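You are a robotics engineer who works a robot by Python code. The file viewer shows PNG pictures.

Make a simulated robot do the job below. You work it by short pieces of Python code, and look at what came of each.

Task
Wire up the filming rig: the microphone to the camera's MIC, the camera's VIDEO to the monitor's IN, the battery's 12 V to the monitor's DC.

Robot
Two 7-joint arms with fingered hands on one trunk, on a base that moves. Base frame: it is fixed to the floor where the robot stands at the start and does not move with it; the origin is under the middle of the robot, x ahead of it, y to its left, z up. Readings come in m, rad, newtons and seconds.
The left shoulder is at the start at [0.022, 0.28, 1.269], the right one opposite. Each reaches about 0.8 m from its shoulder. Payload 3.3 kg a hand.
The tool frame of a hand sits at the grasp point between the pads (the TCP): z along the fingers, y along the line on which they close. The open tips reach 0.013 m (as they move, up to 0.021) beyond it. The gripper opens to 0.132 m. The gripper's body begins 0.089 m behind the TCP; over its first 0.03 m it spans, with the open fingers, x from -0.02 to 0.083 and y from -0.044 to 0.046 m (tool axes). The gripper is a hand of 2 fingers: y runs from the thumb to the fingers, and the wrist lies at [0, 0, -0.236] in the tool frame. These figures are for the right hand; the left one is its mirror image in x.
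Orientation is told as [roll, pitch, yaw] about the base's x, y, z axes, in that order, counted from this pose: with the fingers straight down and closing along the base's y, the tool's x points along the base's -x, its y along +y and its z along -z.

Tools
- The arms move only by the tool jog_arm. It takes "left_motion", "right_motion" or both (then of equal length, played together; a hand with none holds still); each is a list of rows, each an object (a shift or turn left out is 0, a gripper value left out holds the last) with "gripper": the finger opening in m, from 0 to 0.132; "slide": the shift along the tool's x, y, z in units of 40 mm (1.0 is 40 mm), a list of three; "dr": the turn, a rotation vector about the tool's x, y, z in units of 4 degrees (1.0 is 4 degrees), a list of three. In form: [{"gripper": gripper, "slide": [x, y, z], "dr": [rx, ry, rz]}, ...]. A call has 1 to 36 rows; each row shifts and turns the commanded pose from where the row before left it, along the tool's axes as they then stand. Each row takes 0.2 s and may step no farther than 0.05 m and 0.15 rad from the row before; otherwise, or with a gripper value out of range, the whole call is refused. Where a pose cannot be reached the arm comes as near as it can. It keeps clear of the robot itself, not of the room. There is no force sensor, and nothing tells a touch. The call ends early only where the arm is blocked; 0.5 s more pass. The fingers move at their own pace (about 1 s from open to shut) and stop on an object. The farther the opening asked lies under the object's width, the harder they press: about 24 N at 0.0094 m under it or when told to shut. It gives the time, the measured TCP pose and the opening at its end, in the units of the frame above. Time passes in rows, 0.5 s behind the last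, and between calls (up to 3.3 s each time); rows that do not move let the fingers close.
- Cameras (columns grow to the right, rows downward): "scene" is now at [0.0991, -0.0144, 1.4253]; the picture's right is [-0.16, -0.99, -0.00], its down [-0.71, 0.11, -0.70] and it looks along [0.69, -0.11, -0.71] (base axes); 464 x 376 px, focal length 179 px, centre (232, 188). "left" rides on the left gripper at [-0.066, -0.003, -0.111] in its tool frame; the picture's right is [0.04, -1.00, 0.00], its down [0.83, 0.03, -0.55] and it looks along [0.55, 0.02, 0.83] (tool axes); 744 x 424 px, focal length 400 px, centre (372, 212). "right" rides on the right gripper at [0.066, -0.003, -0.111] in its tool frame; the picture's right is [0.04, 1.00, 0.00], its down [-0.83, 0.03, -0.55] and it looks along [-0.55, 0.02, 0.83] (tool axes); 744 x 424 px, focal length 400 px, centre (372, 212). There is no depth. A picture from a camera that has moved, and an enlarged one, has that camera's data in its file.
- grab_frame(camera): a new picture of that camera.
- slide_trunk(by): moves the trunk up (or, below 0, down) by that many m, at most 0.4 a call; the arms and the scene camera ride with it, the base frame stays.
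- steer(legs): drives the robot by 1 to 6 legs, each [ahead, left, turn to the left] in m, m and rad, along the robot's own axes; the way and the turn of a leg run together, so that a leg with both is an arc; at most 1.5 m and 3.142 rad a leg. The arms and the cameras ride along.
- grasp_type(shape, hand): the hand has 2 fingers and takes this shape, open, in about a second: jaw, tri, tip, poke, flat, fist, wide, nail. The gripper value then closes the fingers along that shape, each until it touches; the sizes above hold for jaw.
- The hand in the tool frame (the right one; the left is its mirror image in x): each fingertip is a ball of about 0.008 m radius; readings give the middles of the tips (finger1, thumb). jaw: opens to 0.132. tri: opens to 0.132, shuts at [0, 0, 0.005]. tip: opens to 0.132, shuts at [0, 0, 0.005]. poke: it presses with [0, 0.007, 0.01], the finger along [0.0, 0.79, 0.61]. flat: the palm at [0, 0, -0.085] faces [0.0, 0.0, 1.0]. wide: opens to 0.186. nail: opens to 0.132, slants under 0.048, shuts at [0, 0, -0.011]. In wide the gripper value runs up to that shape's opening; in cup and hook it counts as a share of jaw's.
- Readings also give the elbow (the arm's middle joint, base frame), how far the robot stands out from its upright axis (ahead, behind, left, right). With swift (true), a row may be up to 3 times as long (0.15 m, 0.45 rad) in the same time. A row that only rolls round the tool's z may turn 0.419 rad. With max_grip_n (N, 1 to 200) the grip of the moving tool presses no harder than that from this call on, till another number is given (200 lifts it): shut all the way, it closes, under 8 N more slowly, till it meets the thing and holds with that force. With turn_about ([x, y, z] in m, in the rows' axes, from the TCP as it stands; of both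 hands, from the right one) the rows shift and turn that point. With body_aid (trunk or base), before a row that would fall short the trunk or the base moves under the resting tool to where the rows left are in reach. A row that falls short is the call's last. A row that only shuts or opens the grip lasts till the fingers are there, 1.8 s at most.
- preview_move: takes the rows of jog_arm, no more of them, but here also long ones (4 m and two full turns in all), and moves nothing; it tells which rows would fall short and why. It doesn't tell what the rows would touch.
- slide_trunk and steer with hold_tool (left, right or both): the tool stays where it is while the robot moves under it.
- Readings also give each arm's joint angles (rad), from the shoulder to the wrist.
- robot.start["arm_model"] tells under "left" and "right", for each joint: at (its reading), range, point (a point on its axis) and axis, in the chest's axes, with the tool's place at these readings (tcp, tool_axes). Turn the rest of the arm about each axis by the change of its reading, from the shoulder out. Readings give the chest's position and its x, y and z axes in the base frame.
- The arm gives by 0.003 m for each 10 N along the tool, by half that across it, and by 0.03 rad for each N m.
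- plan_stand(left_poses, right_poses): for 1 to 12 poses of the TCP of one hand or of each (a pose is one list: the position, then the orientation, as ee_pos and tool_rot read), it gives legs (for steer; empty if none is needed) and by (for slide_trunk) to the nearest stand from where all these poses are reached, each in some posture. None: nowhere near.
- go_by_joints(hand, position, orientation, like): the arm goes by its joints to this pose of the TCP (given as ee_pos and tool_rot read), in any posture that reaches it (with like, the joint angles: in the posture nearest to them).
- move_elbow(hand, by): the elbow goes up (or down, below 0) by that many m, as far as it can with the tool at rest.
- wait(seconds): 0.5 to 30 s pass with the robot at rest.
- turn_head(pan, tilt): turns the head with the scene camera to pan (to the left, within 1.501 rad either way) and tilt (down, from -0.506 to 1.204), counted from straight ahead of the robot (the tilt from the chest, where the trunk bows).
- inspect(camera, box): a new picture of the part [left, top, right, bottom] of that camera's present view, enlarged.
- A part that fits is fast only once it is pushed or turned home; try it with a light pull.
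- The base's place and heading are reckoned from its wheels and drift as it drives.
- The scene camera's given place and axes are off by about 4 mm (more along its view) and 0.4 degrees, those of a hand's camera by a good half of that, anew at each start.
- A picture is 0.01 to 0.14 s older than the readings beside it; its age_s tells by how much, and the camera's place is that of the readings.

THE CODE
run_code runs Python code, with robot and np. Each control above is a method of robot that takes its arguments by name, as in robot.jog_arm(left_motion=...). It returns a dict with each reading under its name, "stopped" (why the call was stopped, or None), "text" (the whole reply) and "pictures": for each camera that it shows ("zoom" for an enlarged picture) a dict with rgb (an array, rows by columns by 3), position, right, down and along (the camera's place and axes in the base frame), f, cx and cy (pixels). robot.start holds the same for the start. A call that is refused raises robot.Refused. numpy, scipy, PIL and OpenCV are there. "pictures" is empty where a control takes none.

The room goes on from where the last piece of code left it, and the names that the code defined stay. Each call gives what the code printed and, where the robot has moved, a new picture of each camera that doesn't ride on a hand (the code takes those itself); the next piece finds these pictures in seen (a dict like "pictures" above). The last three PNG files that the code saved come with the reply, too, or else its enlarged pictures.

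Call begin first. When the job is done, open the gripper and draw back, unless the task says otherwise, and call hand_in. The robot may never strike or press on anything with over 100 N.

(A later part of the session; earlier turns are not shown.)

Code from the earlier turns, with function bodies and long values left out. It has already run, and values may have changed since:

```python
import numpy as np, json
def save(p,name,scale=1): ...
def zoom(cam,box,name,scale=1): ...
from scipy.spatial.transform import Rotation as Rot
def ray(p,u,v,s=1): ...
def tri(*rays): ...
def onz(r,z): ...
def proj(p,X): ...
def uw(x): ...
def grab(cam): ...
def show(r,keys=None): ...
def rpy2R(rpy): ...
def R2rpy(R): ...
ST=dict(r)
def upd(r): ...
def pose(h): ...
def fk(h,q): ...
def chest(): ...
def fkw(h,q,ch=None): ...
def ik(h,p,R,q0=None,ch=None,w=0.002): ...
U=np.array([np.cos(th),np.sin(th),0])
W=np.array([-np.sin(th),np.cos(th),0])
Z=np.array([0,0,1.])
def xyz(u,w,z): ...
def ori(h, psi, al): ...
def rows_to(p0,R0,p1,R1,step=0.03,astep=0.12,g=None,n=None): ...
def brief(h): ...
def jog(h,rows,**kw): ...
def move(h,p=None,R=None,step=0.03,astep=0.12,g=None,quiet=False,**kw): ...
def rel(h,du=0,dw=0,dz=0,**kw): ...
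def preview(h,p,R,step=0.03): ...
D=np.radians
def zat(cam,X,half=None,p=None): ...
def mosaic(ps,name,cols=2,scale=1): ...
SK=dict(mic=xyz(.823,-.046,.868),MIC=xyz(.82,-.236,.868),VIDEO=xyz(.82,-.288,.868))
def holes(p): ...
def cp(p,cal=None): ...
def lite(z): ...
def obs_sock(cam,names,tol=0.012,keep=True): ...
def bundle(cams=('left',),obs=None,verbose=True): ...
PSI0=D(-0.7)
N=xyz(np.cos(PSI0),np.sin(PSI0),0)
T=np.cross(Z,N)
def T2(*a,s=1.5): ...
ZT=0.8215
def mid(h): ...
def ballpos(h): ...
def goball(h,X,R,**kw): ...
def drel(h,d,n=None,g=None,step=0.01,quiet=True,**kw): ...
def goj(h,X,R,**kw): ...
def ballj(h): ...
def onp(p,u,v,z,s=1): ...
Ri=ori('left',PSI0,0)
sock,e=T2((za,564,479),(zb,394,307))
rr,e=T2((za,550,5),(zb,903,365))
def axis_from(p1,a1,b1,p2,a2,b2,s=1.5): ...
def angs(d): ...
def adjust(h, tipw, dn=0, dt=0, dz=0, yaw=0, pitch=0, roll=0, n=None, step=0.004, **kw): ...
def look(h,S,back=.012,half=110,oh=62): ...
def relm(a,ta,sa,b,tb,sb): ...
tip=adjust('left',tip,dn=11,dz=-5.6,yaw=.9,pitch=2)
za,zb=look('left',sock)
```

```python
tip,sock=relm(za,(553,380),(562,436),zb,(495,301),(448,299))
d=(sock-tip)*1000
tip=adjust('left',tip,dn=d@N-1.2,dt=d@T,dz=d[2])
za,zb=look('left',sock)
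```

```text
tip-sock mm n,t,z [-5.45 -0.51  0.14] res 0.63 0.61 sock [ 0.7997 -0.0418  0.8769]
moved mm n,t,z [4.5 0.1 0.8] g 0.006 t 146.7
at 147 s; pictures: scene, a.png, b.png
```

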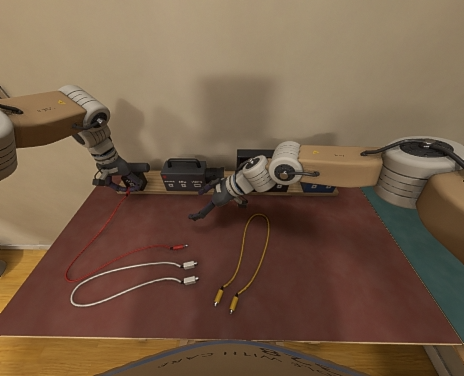

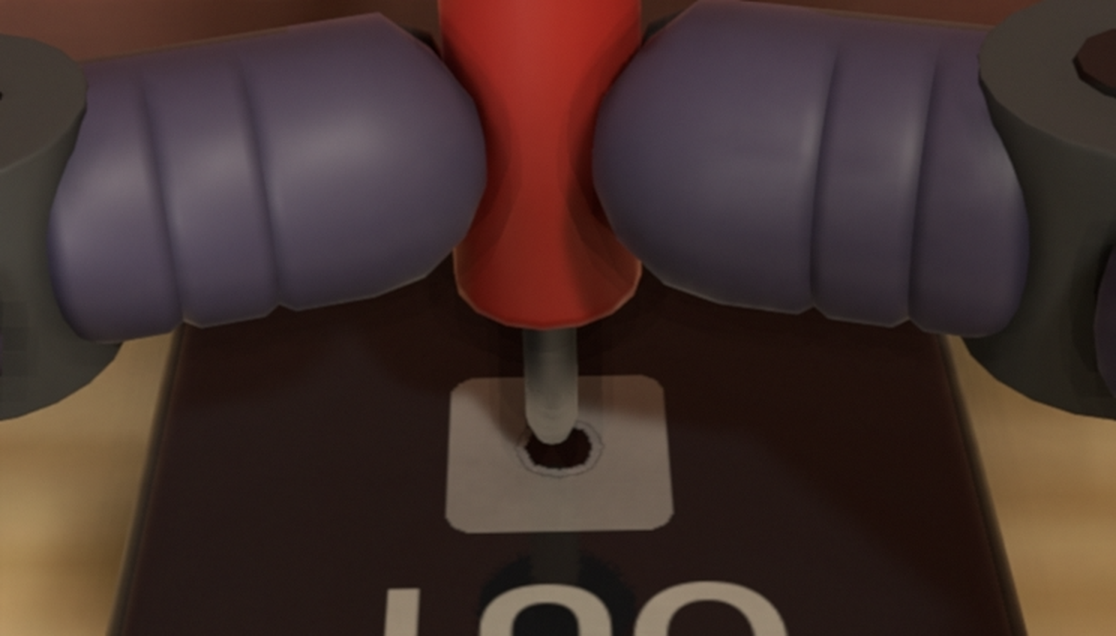

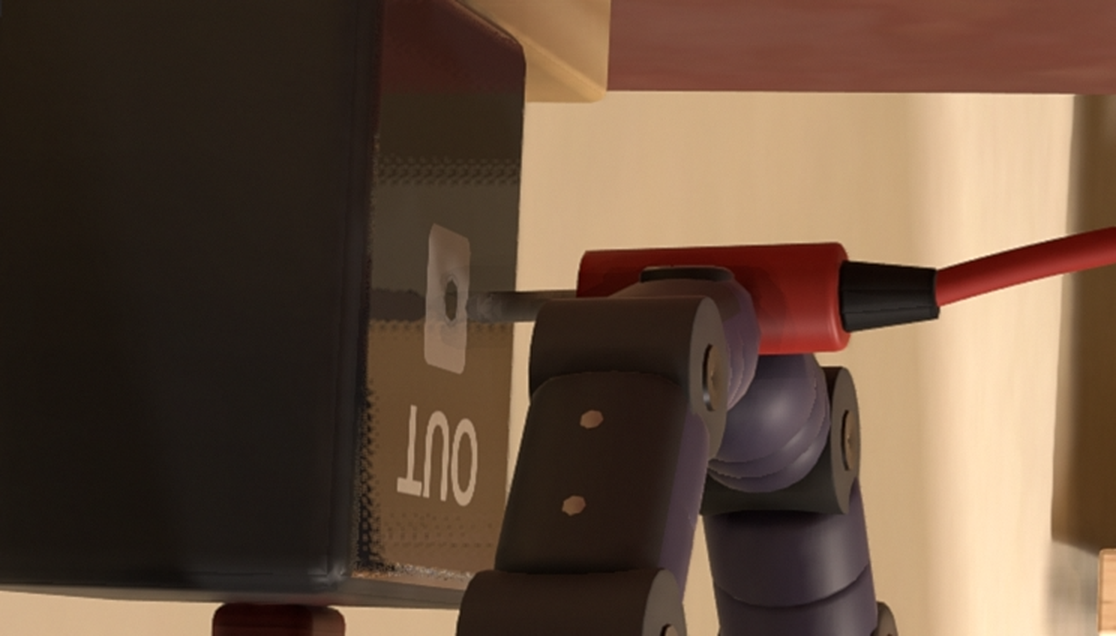

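```python
tip,sock=relm(za,(552,434),(559,447),zb,(466,307),(451,300))
d=(sock-tip)*1000
tip=adjust('left',tip,dn=0,dt=d@T,dz=d[2]-.1)
tip=adjust('left',tip,dn=5.5,step=.0015)
za,zb=look('left',sock)
```

```text
tip-sock mm n,t,z [-1.89 -0.44  0.76] res 0.65 0.62 sock [ 0.7996 -0.042   0.8769]
moved mm n,t,z [-0.1  0.5 -1.6] g 0.006 t 147.4
moved mm n,t,z [5.4 1.4 0.8] g 0.006 t 148.5
at 149 s; pictures: scene, a.png, b.png
```

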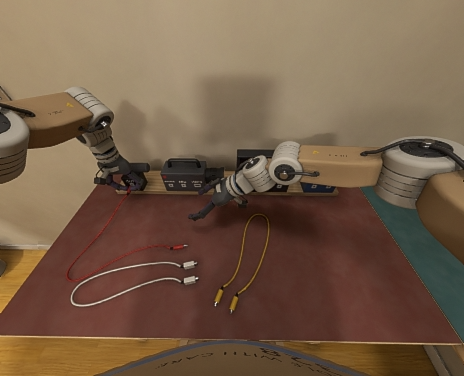

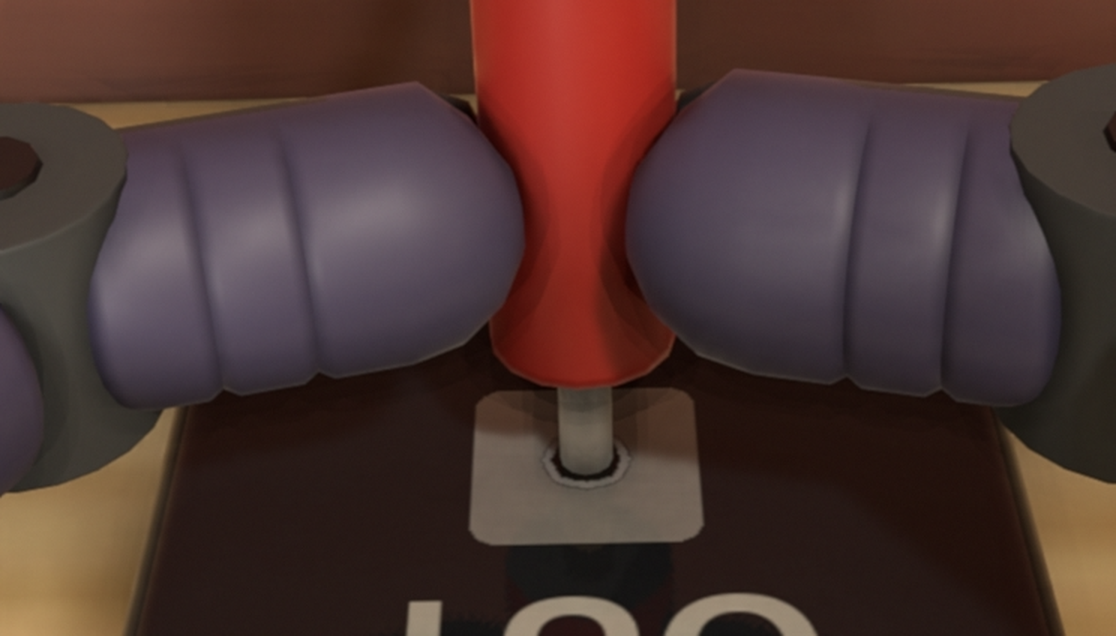

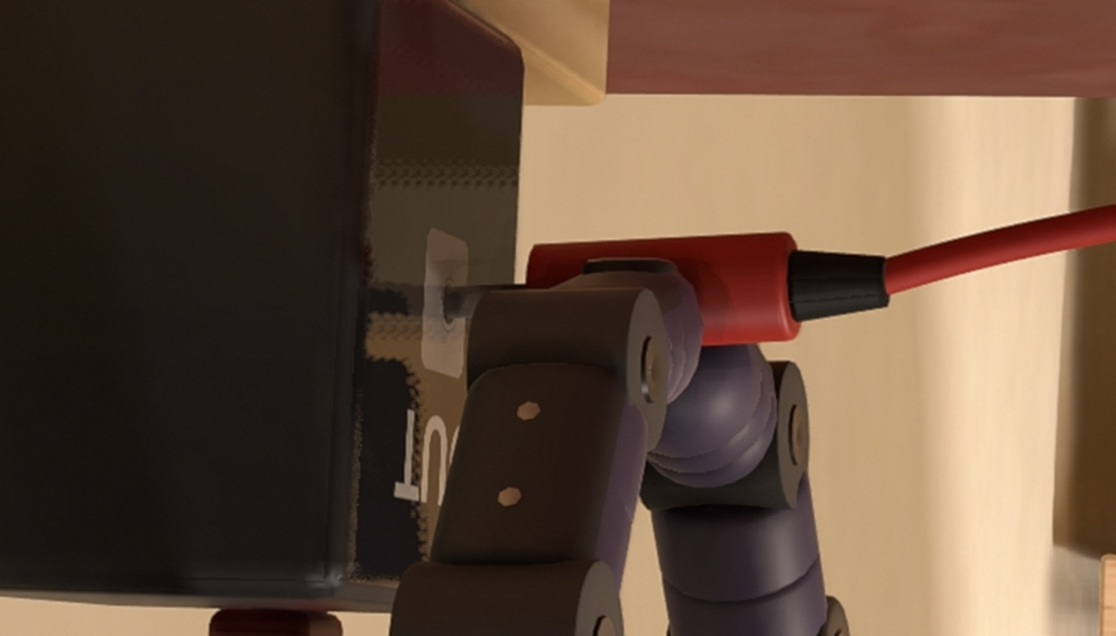

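```python
tip=adjust('left',tip,dn=5,dz=.9,step=.0015)
a1,b1=look('left',sock)
tip=adjust('left',tip,dn=5,dz=.3,step=.0015)
za,zb=look('left',sock)
mosaic([a1,b1,za,zb],'a.png'); import os; os.remove('b.png'); brief('left')
```

```text
moved mm n,t,z [ 5.7 -0.6  1.1] g 0.006 t 149.8
moved mm n,t,z [ 5.1 -0.5 -0.4] g 0.006 t 151.1
left uwz [ 0.7877 -0.0424  0.8702] rpy [   0.2    1.9 -180. ] g 0.006 q [1.696, 0.187, -2.477, 0.49, -1.101, 0.798, 0.471] t 151.1 stopped None
at 151 s; pictures: scene, a.png
```

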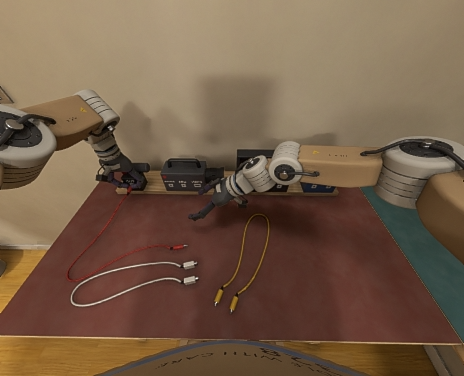

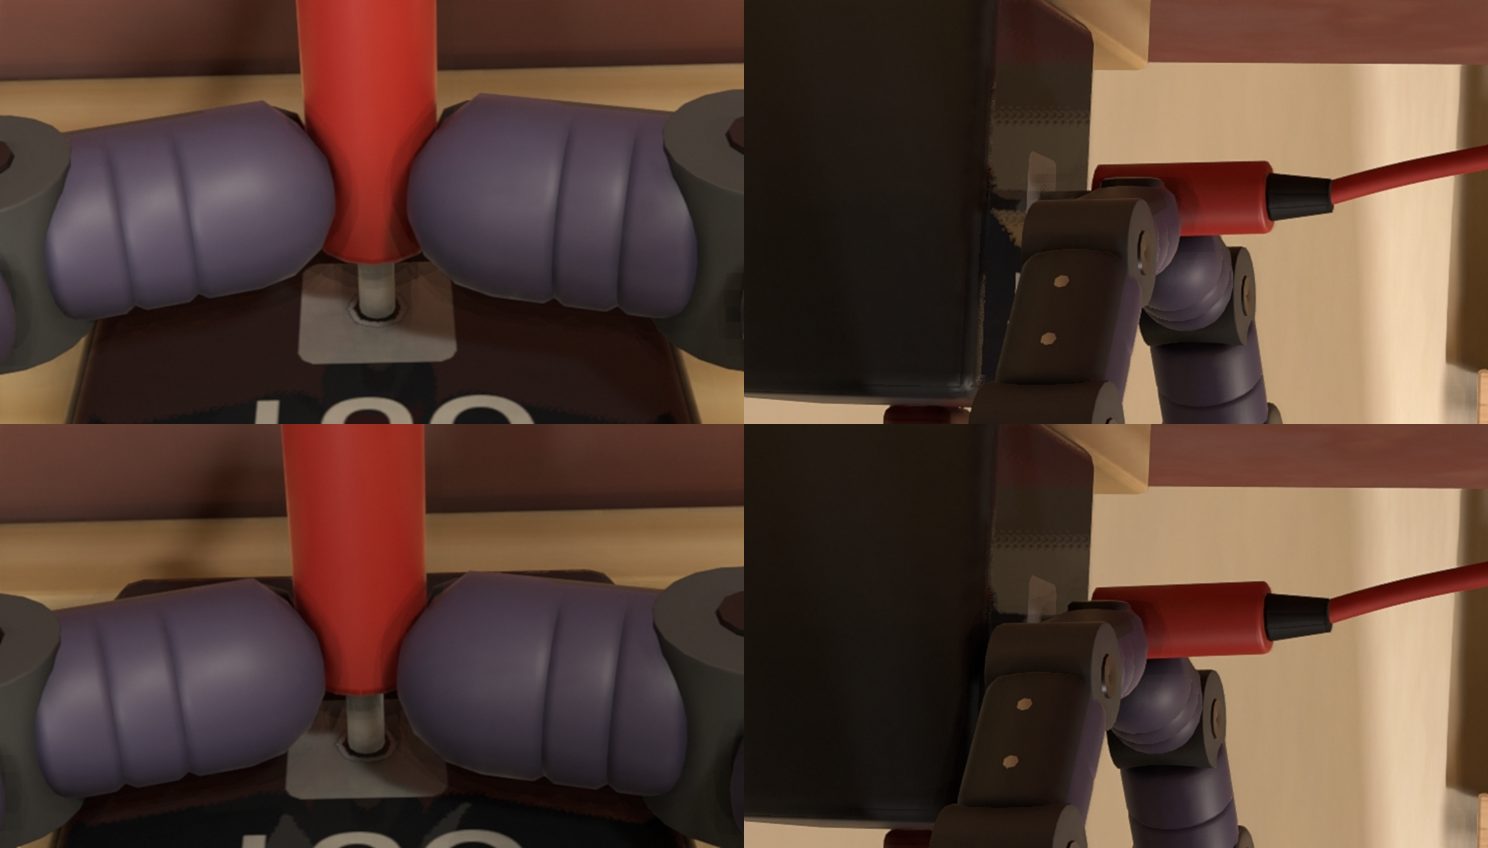

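```python
jog('left',[{'gripper':0.0}],max_grip_n=15); print(ST['left_gripper_width'])
a1,b1=look('left',sock)
tip=adjust('left',tip,dn=3,dz=.2,step=.0015)
za,zb=look('left',sock)
mosaic([a1,b1,za,zb],'a.png'); os.remove('b.png'); brief('left')
```

```text
0.0047
moved mm n,t,z [2.  1.4 0.1] g 0.0034 t 152.7
left uwz [ 0.7898 -0.0411  0.8703] rpy [   0.2    1.9 -180. ] g 0.0034 q [1.688, 0.171, -2.522, 0.466, -1.072, 0.843, 0.492] t 152.7 stopped None
at 153 s; pictures: scene, a.png
```

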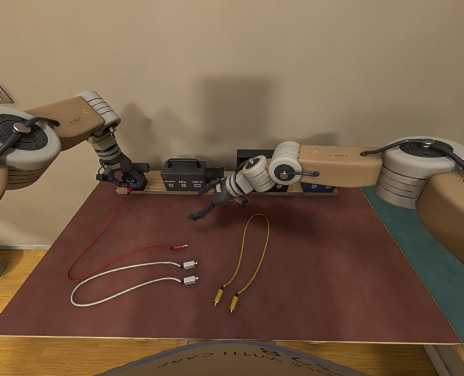

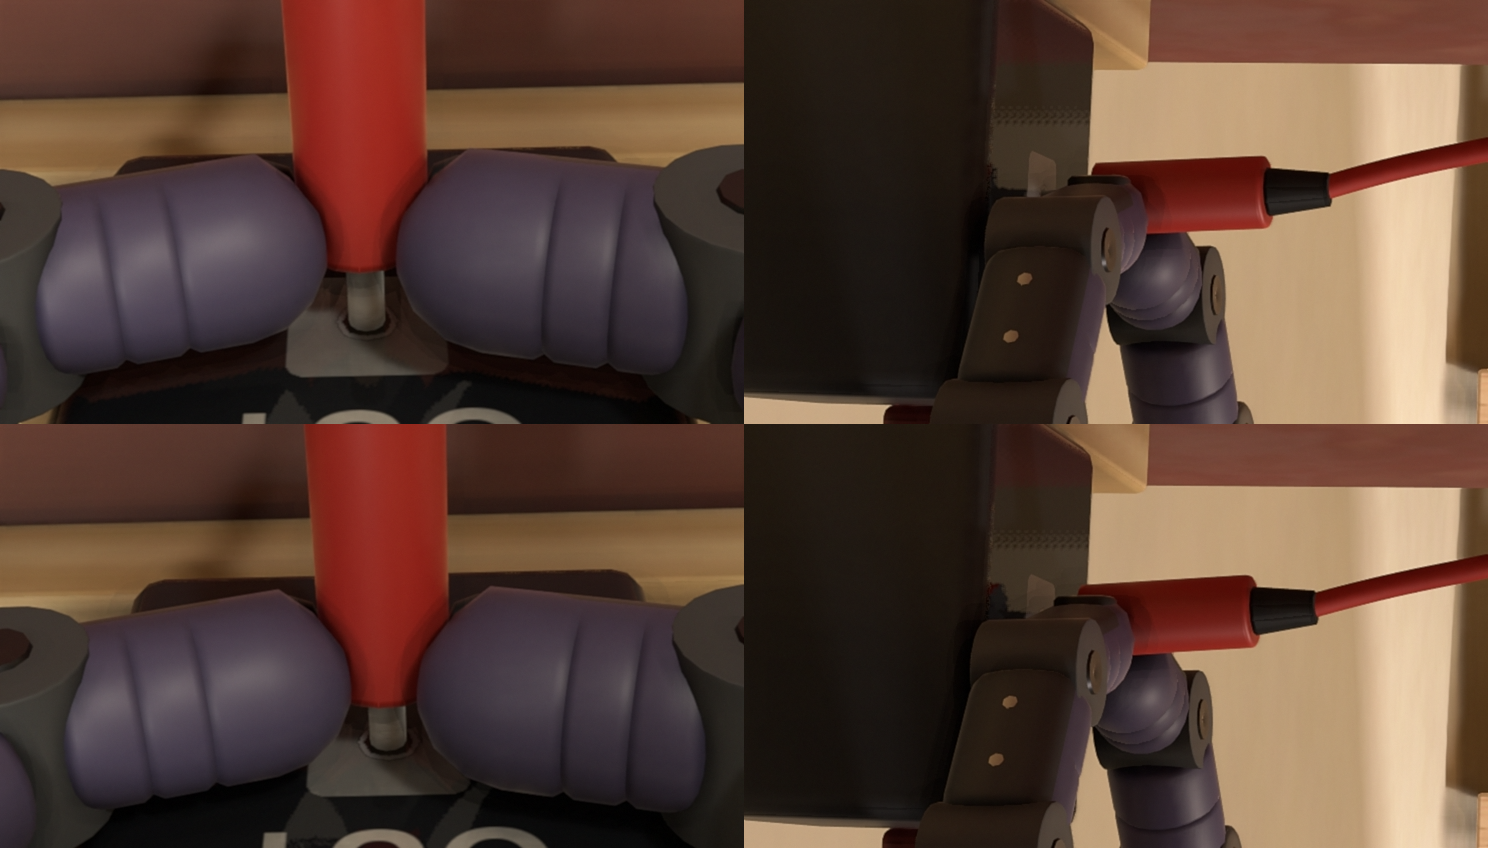

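```python
jog('left',[{'gripper':0.017}]); print(ST['left_gripper_width'])
tip=adjust('left',tip,dn=-19,dt=-.8,dz=0,step=.006)
za,zb=look('left',sock,back=.02,half=130)
```

```text
0.0171
moved mm n,t,z [-18.8   0.2   0.3] g 0.017 t 155.0
at 155 s; pictures: scene, a.png, b.png
```

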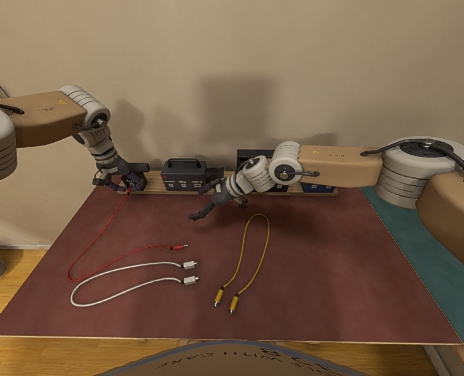

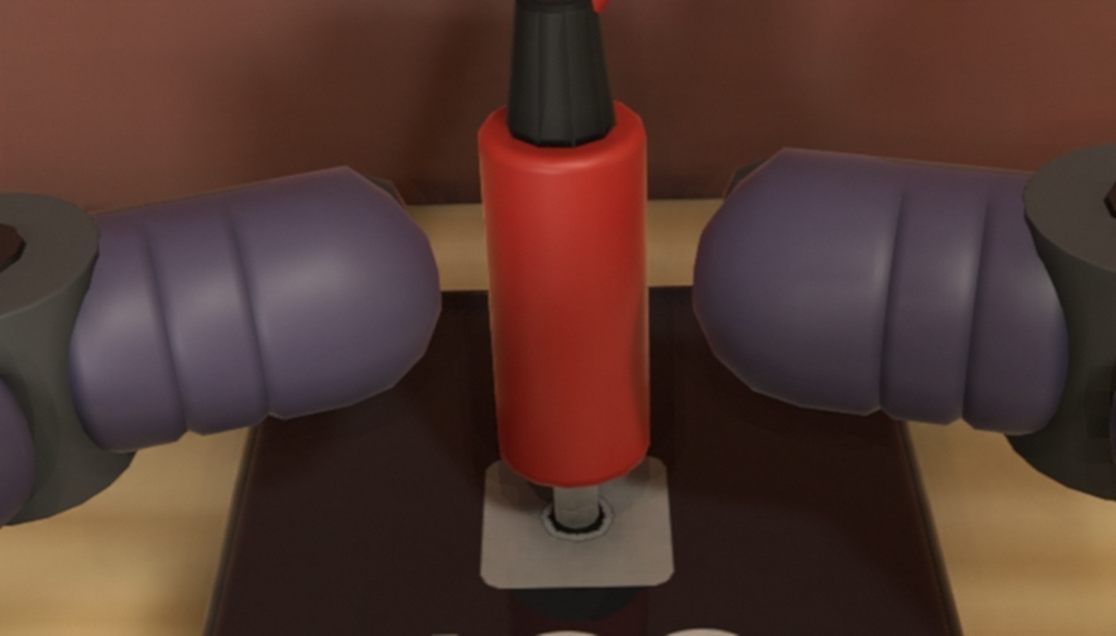

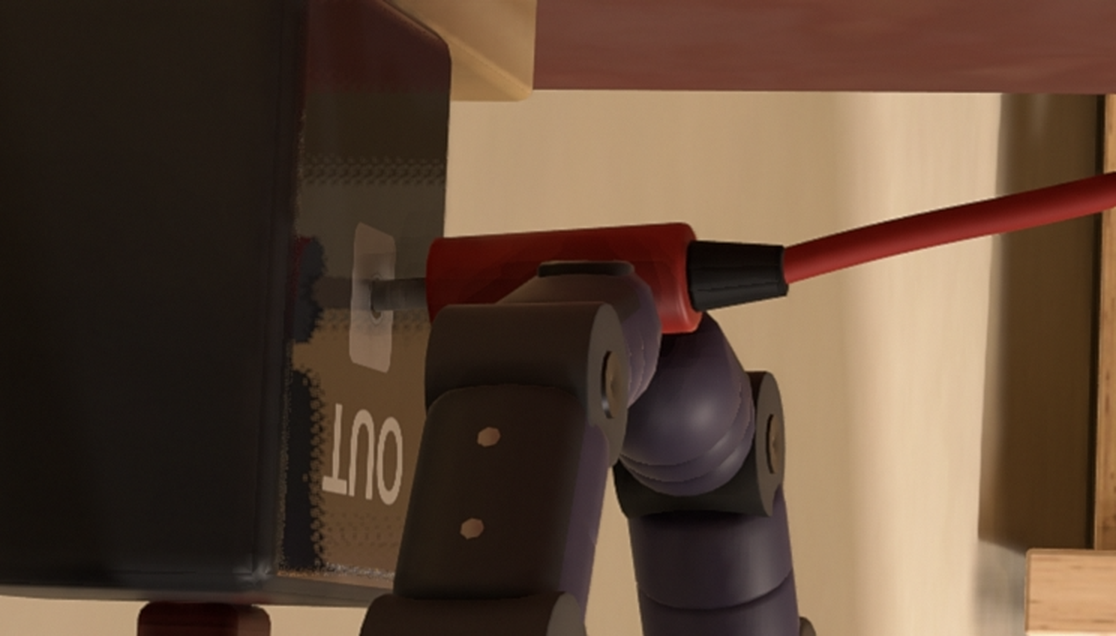

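```python
tip=adjust('left',tip,dn=0,dt=0,dz=-5.5,step=.006)
jog('left',[{'gripper':0.0}],max_grip_n=5); print(ST['left_gripper_width'])
tip=adjust('left',tip,dz=2.5,step=.006)
a1,b1=look('left',sock,back=.02,half=130)
jog('left',[{'gripper':0.0}],max_grip_n=20); print(ST['left_gripper_width'])
tip=adjust('left',tip,dn=9,dz=0,step=.002)
za,zb=look('left',sock,back=.02,half=130)
mosaic([a1,b1,za,zb],'a.png'); os.remove('b.png'); brief('left')
```

```text
moved mm n,t,z [ 0.5 -0.8 -5.8] g 0.017 t 155.5
0.0074
moved mm n,t,z [1.1 1.3 2.8] g 0.0069 t 157.2
0.0048
moved mm n,t,z [4.6 0.4 0.8] g 0.0044 t 159.4
left uwz [ 0.7783 -0.0414  0.8678] rpy [   0.2    1.9 -180. ] g 0.0044 q [1.702, 0.239, -2.337, 0.557, -1.175, 0.661, 0.424] t 159.4 stopped None
at 159 s; pictures: scene, a.png
```

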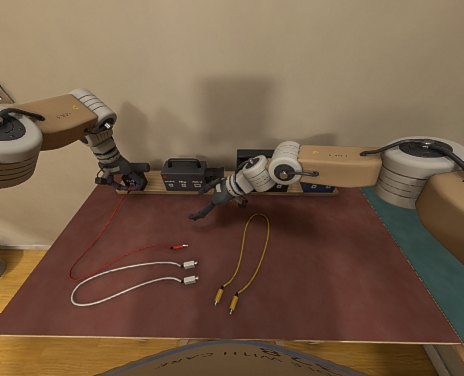

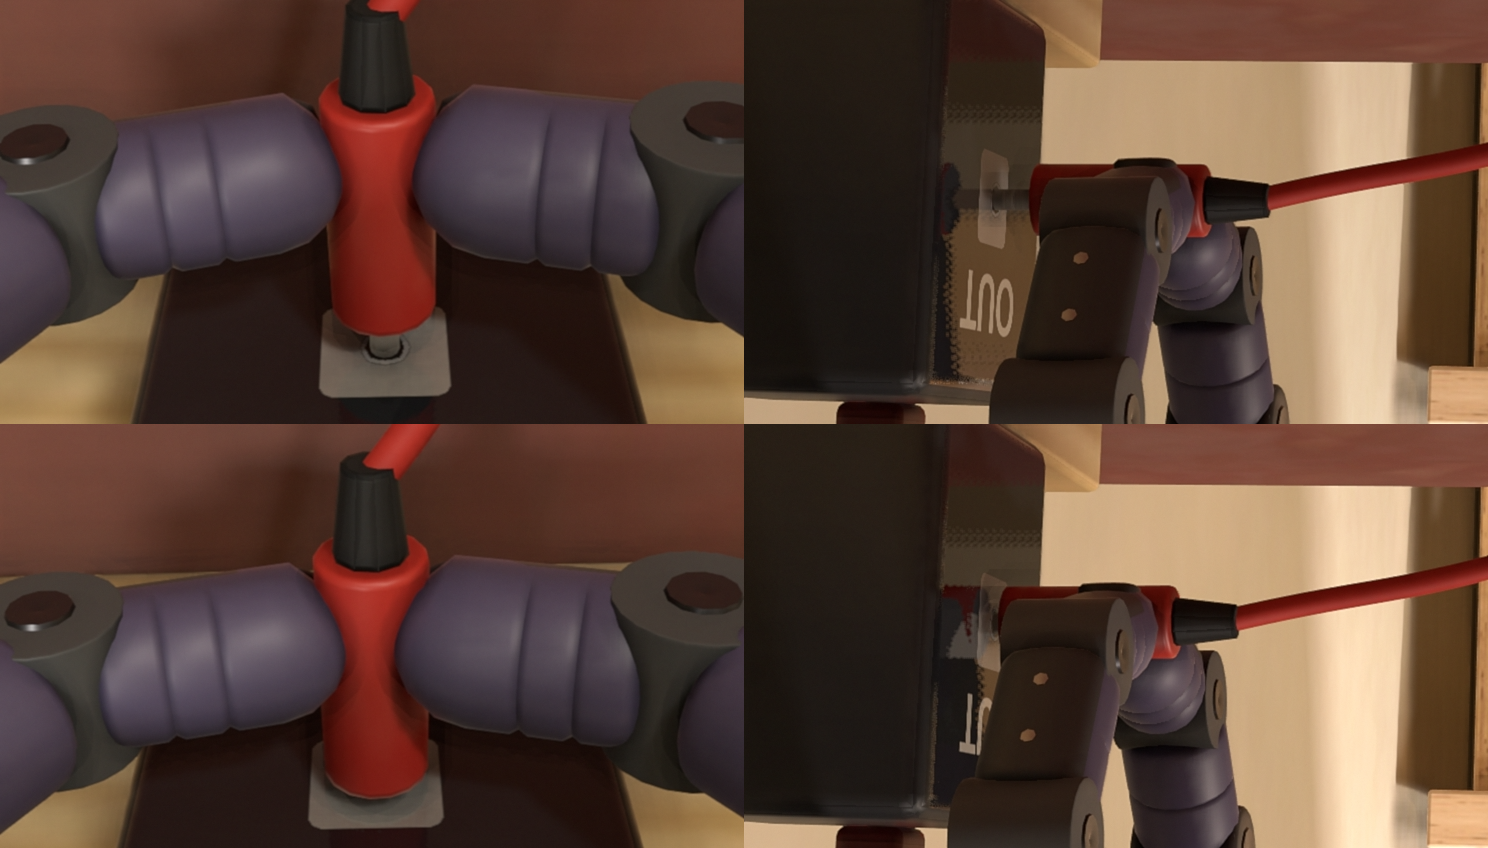

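```python
tip=adjust('left',tip,dn=3,dz=0,step=.0015)
za,zb=look('left',sock,back=.012,half=100); brief('left')
```

```text
moved mm n,t,z [ 2.6  0.  -0.7] g 0.0044 t 160.1
left uwz [ 0.7809 -0.0414  0.8671] rpy [   0.2    1.8 -179.9] g 0.0044 q [1.693, 0.215, -2.388, 0.517, -1.155, 0.716, 0.431] t 160.1 stopped None
at 160 s; pictures: scene, a.png, b.png
```

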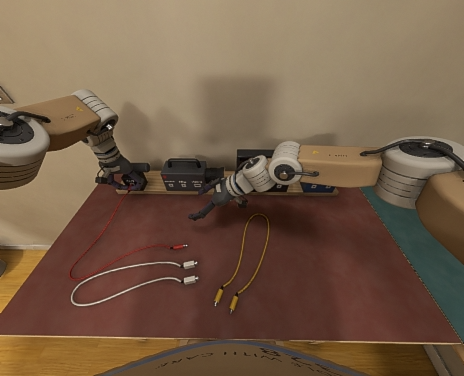

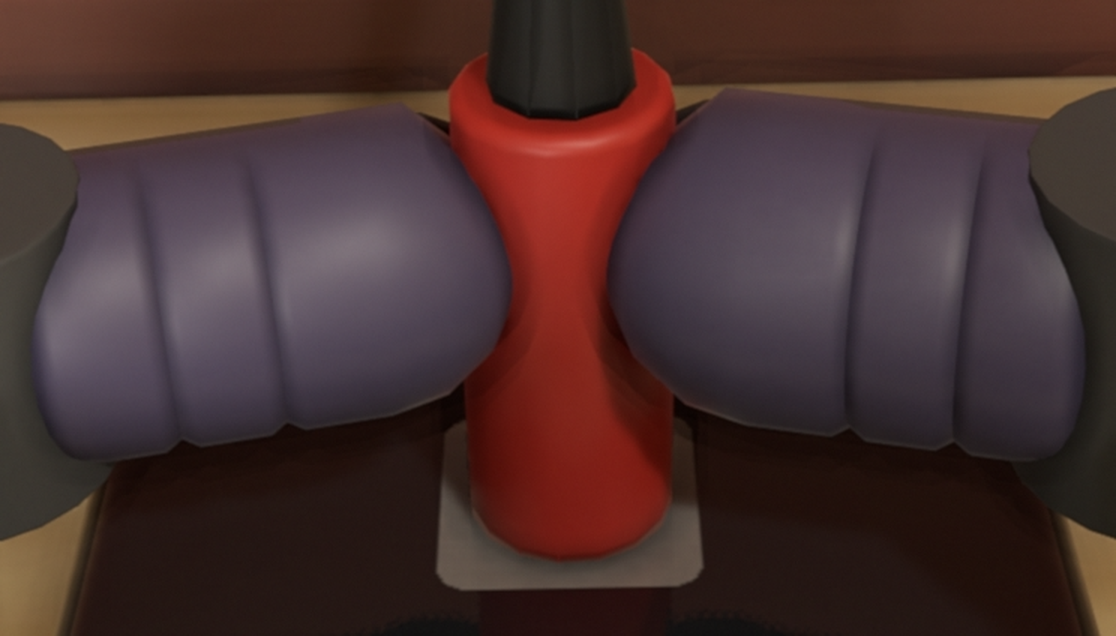

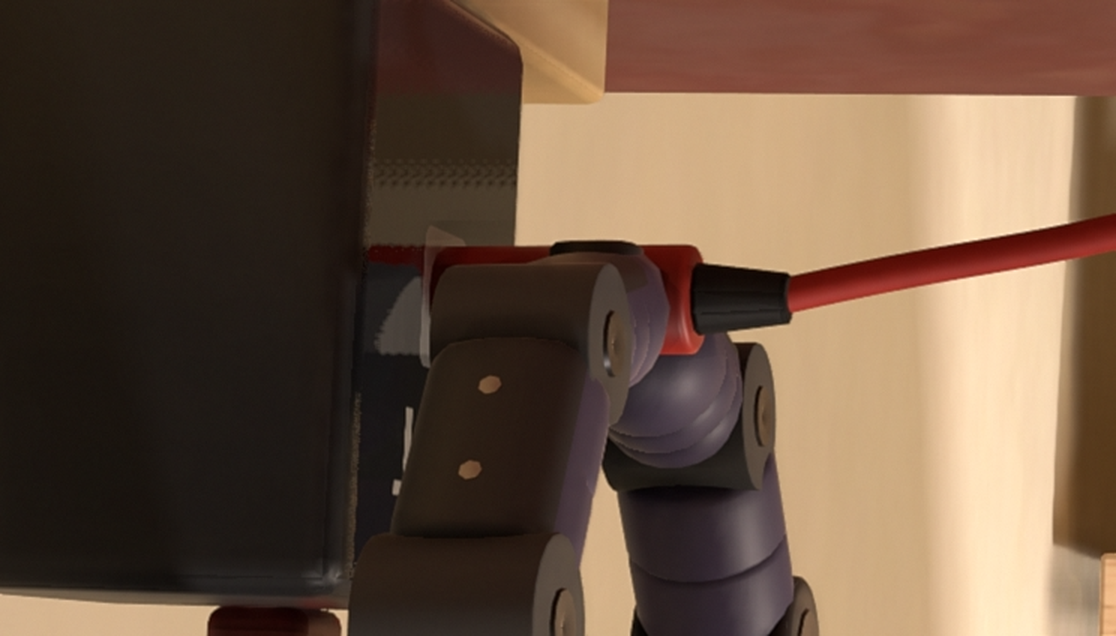

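```python
tip=adjust('left',tip,dn=1.5,step=.0015)
b1=zat('right',sock-N*.012)
tip=adjust('left',tip,dn=-4,step=.002)
jog('left',[{'gripper':0.016}]); jog('left',[{'gripper':0.0}],max_grip_n=3)
tip=adjust('left',tip,dn=-4,step=.002)
b2=zat('right',sock-N*.012)
jog('left',[{'gripper':0.022}])
tip=adjust('left',tip,dn=-15,dz=35,step=.012)
b3=zat('right',sock-N*.012); a3=zat('left',sock-N*.012,half=100)
mosaic([b1,b2,b3,a3],'a.png')
```

```text
moved mm n,t,z [ 0.4 -0.1  0. ] g 0.0044 t 160.5
moved mm n,t,z [-0.4 -0.   0.1] g 0.0044 t 161.3
moved mm n,t,z [-3.6 -0.5  0.3] g 0.0084 t 164.9
moved mm n,t,z [-16.3  -0.   35.7] g 0.0218 t 167.8
at 168 s; pictures: scene, a.png
```

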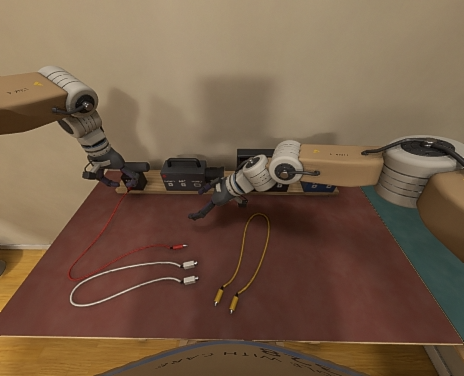

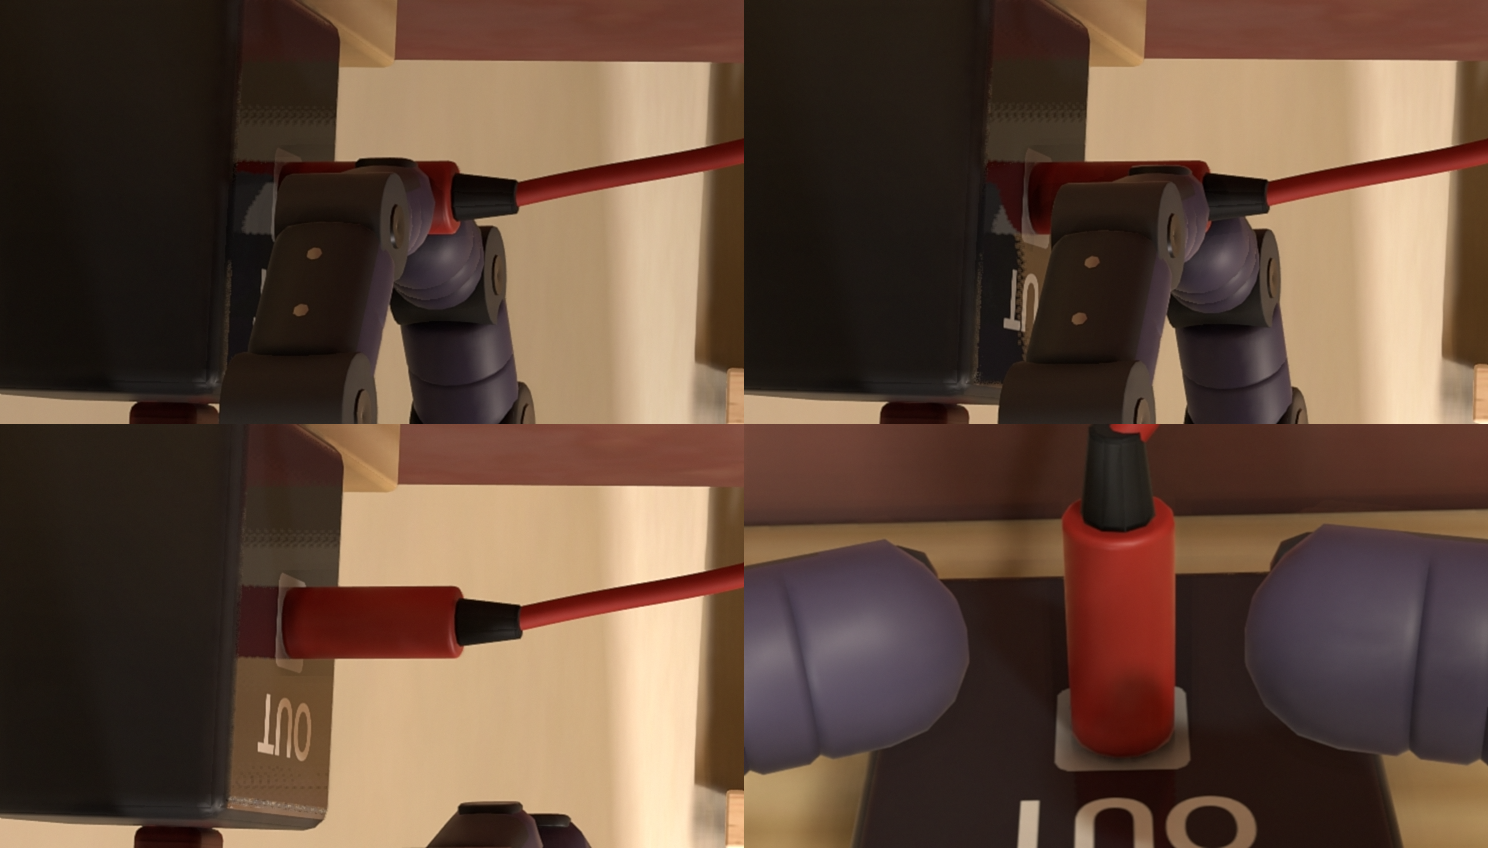

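```python
move('right',xyz(.66,-.42,.92),ori('right',D(80),D(50)))
move('left',xyz(.70,-.08,.93),ori('left',D(-20),0))
move('left',xyz(.59,-.225,.875),ori('left',D(-85),0))
A1=zat('left',xyz(.59,-.24,.8275),half=100); save(A1,'a.png',1.5); save(grab('left'),'b.png')
```

```text
right uwz [ 0.661  -0.4196  0.9197] rpy [  0.1 -50.1  79.9] g 0.0812 q [1.553, 0.602, -1.815, 1.822, -0.457, 0.068, -0.195] t 169.4 stopped None
left uwz [ 0.7005 -0.0808  0.9315] rpy [  0.1   0.1 160.1] g 0.0218 q [1.993, 0.534, -2.119, 1.391, -1.292, 0.389, 0.468] t 171.3 stopped None
left uwz [ 0.5902 -0.2244  0.8733] rpy [ 0.2 -0.2 95.1] g 0.0218 q [1.92, 0.332, -2.066, 1.951, -1.107, 0.14, 0.087] t 174.4 stopped None
at 174 s; pictures: scene, a.png, b.png
```

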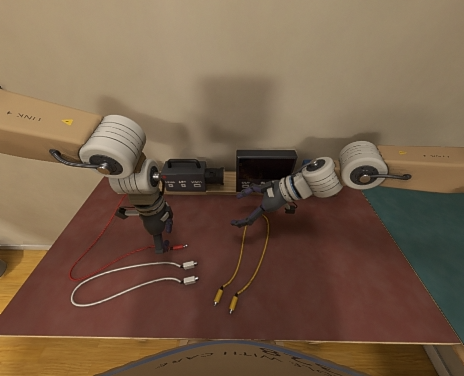

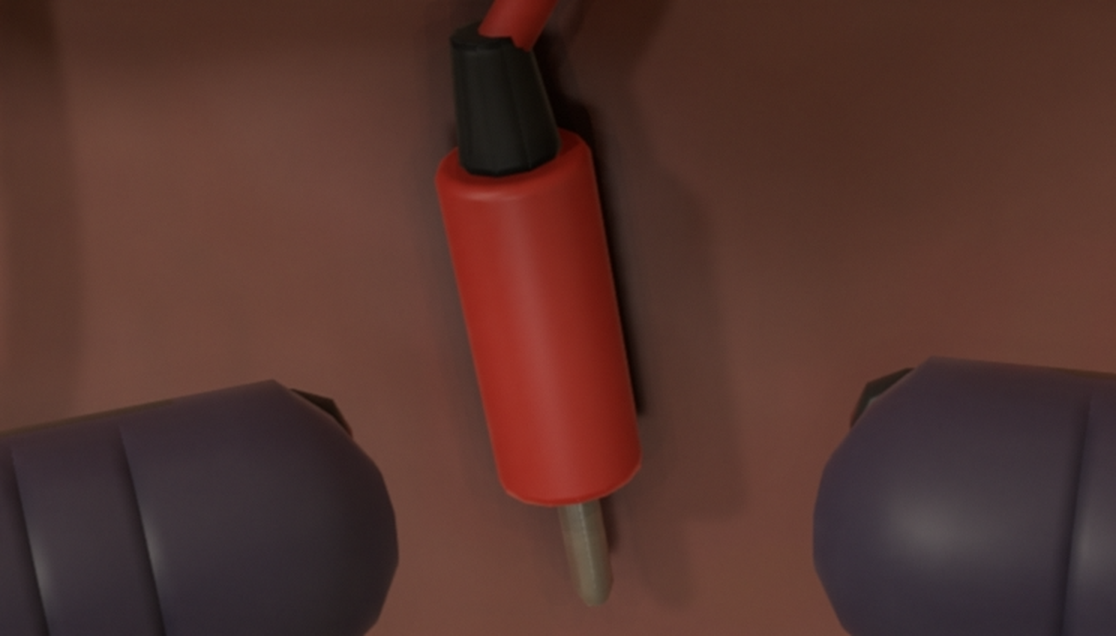

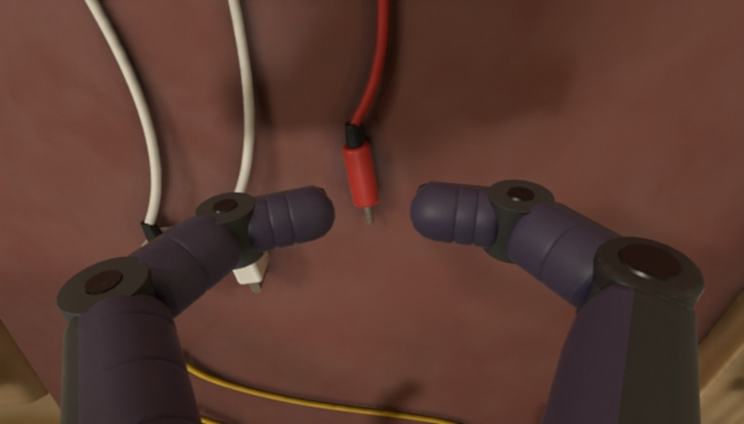

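```python
def intool(p,u,v,zt,s=1.5):
    o,d=ray(cp(p),u,v,s); P,R=p['tool']; o=R.T@(o-P); d=R.T@d; return o+d*(zt-o[2])/d[2]
MN={'left':intool(A1,605.5,541,-.011)}; print(MN)
MN['left'][2]=0
def plugpose(A,tp,rr,z,s=1.5):
    tip=onp(A,*tp,z,s); rear=onp(A,*rr,z,s); ax=tip-rear; L=np.linalg.norm(ax); ax/=L; psi=np.arctan2(ax@W,ax@U)
    print('tip',uw(tip),'rear',uw(rear),'L',L,'psi',np.degrees(psi)); return tip,rear,ax,psi
tip,rear,ax,psi=plugpose(A1,(594,599),(513,161),.8275)
G=rear+ax*0.0095; G[2]=ZT; Rg=ori('left',psi,0); Gt=G-Rg@MN['left']
move('left',Gt+0.03*Z,Rg); move('left',Gt+0.008*Z,Rg,step=.008)
z=zat('left',G+.006*Z,half=120); save(z,'a.png',1.5); print(proj(cp(z),G+.006*Z)*1.5, uw(Gt))
```

```text
{'left': array([ 0.0005, -0.0023, -0.011 ])}
tip [ 0.5937 -0.2685  0.8275] rear [ 0.5859 -0.2284  0.8275] L 0.040888112887486415 psi -78.94848102134247
left uwz [ 0.5848 -0.2363  0.8515] rpy [ -0.2   0.1 101. ] g 0.0218 q [1.852, 0.293, -2.063, 1.934, -1.096, 0.077, 0.215] t 175.2 stopped None
left uwz [ 0.5867 -0.2392  0.8284] rpy [ -0.2   0.2 101. ] g 0.0218 q [1.794, 0.279, -2.087, 1.897, -1.073, 0.03, 0.192] t 176.1 stopped None
[559.0978 300.2402] [ 0.5853 -0.2376  0.8215]
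at 176 s; pictures: scene, a.png
```

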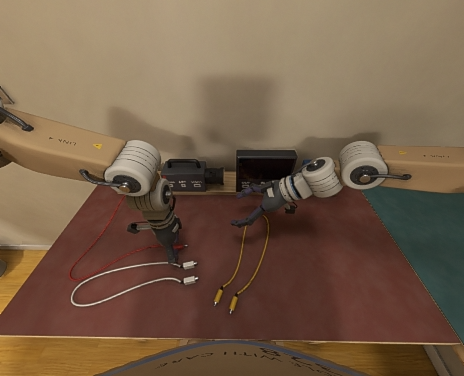

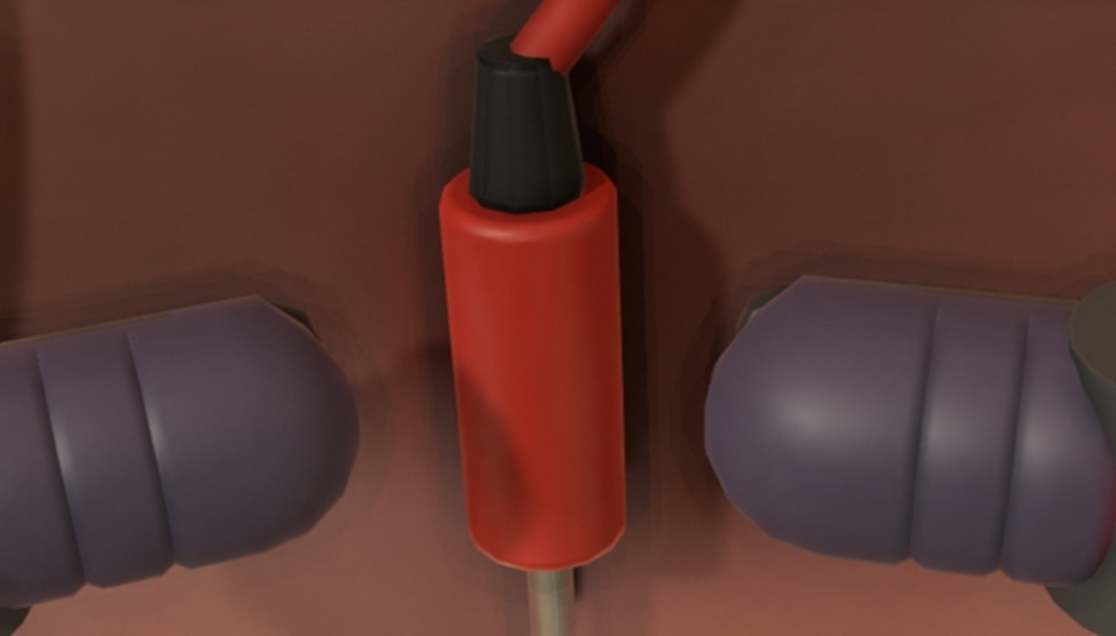

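```python
drel('left',-0.007*Z-ax*0.001,step=.004); print(uw(pose('left')[0]))
drel('left',Z*(0.8185-pose('left')[0][2])); print(uw(pose('left')[0]))
jog('left',[{'gripper':0.0}],max_grip_n=5); print(ST['left_gripper_width'])
drel('left',0.024*Z,n=3); print(ST['left_gripper_width'],uw(pose('left')[0]))
a1=zat('left',pose('left')[0]+.006*Z,half=140)
if ST['left_gripper_width']>0.004:
    Ri=ori('left',PSI0,D(1))
    move('left',xyz(.66,-.23,.865),ori('left',D(-35),0),step=.02,astep=.1)
    move('left',SK['MIC']-N*0.046-0.006*Z-Ri@MN['left'],Ri,step=.02,astep=.1)
    move('right',xyz(.715,-.46,.885),ori('right',D(83),D(50)),g=.07)
    za,zb=look('left',SK['MIC'],back=.022,half=150)
```

```text
[ 0.5862 -0.2361  0.8212]
[ 0.5867 -0.2381  0.8195]
0.0083
0.0078 [ 0.5864 -0.237   0.8434]
left uwz [ 0.66   -0.23    0.8642] rpy [  0.   -0.2 144.8] g 0.0077 q [1.805, 0.253, -2.005, 1.539, -1.197, 0.211, 0.663] t 181.6 stopped None
left uwz [ 0.7513 -0.23    0.8704] rpy [  -0.1    1.  -180.7] g 0.0067 q [1.724, 0.005, -2.073, 0.803, -1.267, 0.417, 0.817] t 184.2 stopped None
right uwz [ 0.7153 -0.459   0.8859] rpy [ -0.2 -50.4  83.5] g 0.0656 q [1.503, 0.565, -1.861, 1.473, -0.433, 0.367, -0.403] t 185.4 stopped None
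at 185 s; pictures: scene, a.png, b.png
```

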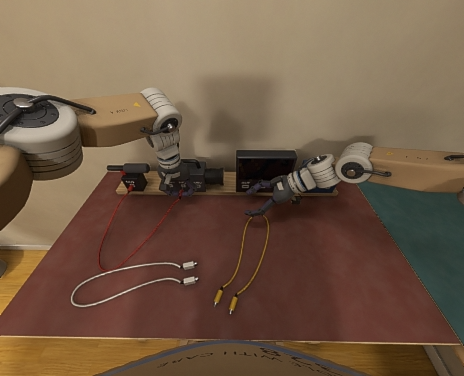

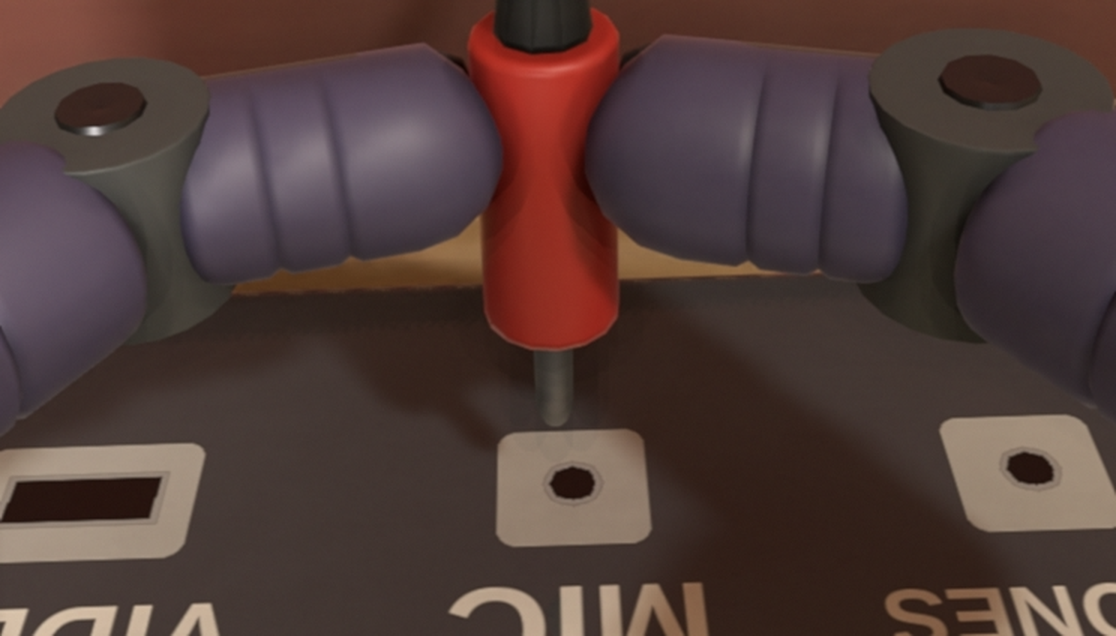

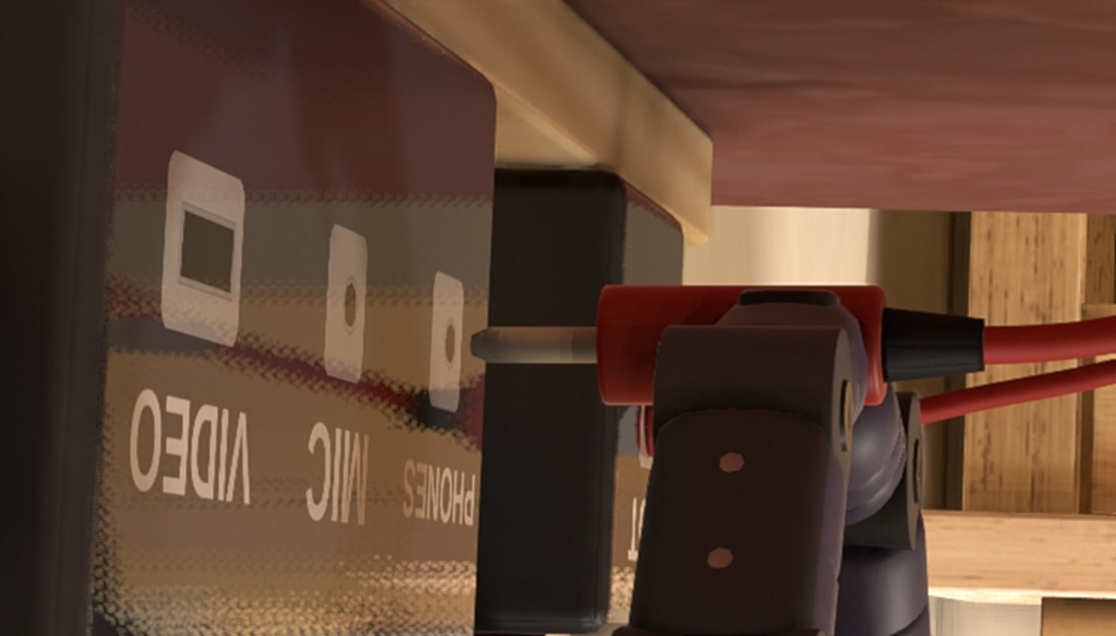

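```python
tip,sock=relm(za,(555,418),(573,483),zb,(471,344),(350,304))
print(angs(axis_from(za,(555,418),(544,45),zb,(471,344),(884,345))))
d=(sock-tip)*1000
preview('left',pose('left')[0]+(sock-tip)+N*0.017,pose('left')[1])
tip=adjust('left',tip,dn=d@N-2.5,dt=d@T,dz=d[2])
za,zb=look('left',sock)
```

```text
tip-sock mm n,t,z [-13.    -1.4    3.85] res 0.76 0.78 sock [ 0.798  -0.2273  0.8772]
yaw -0.8 pitch-up 1.5
every row is in reach
left fingertips at the last pose, as now bent (base frame): [[0.815, -0.042, 0.878], [0.81, -0.021, 0.879]]
moved mm n,t,z [ 9.3  2.4 -3.7] g 0.0069 t 187.2
at 187 s; pictures: scene, a.png, b.png
```

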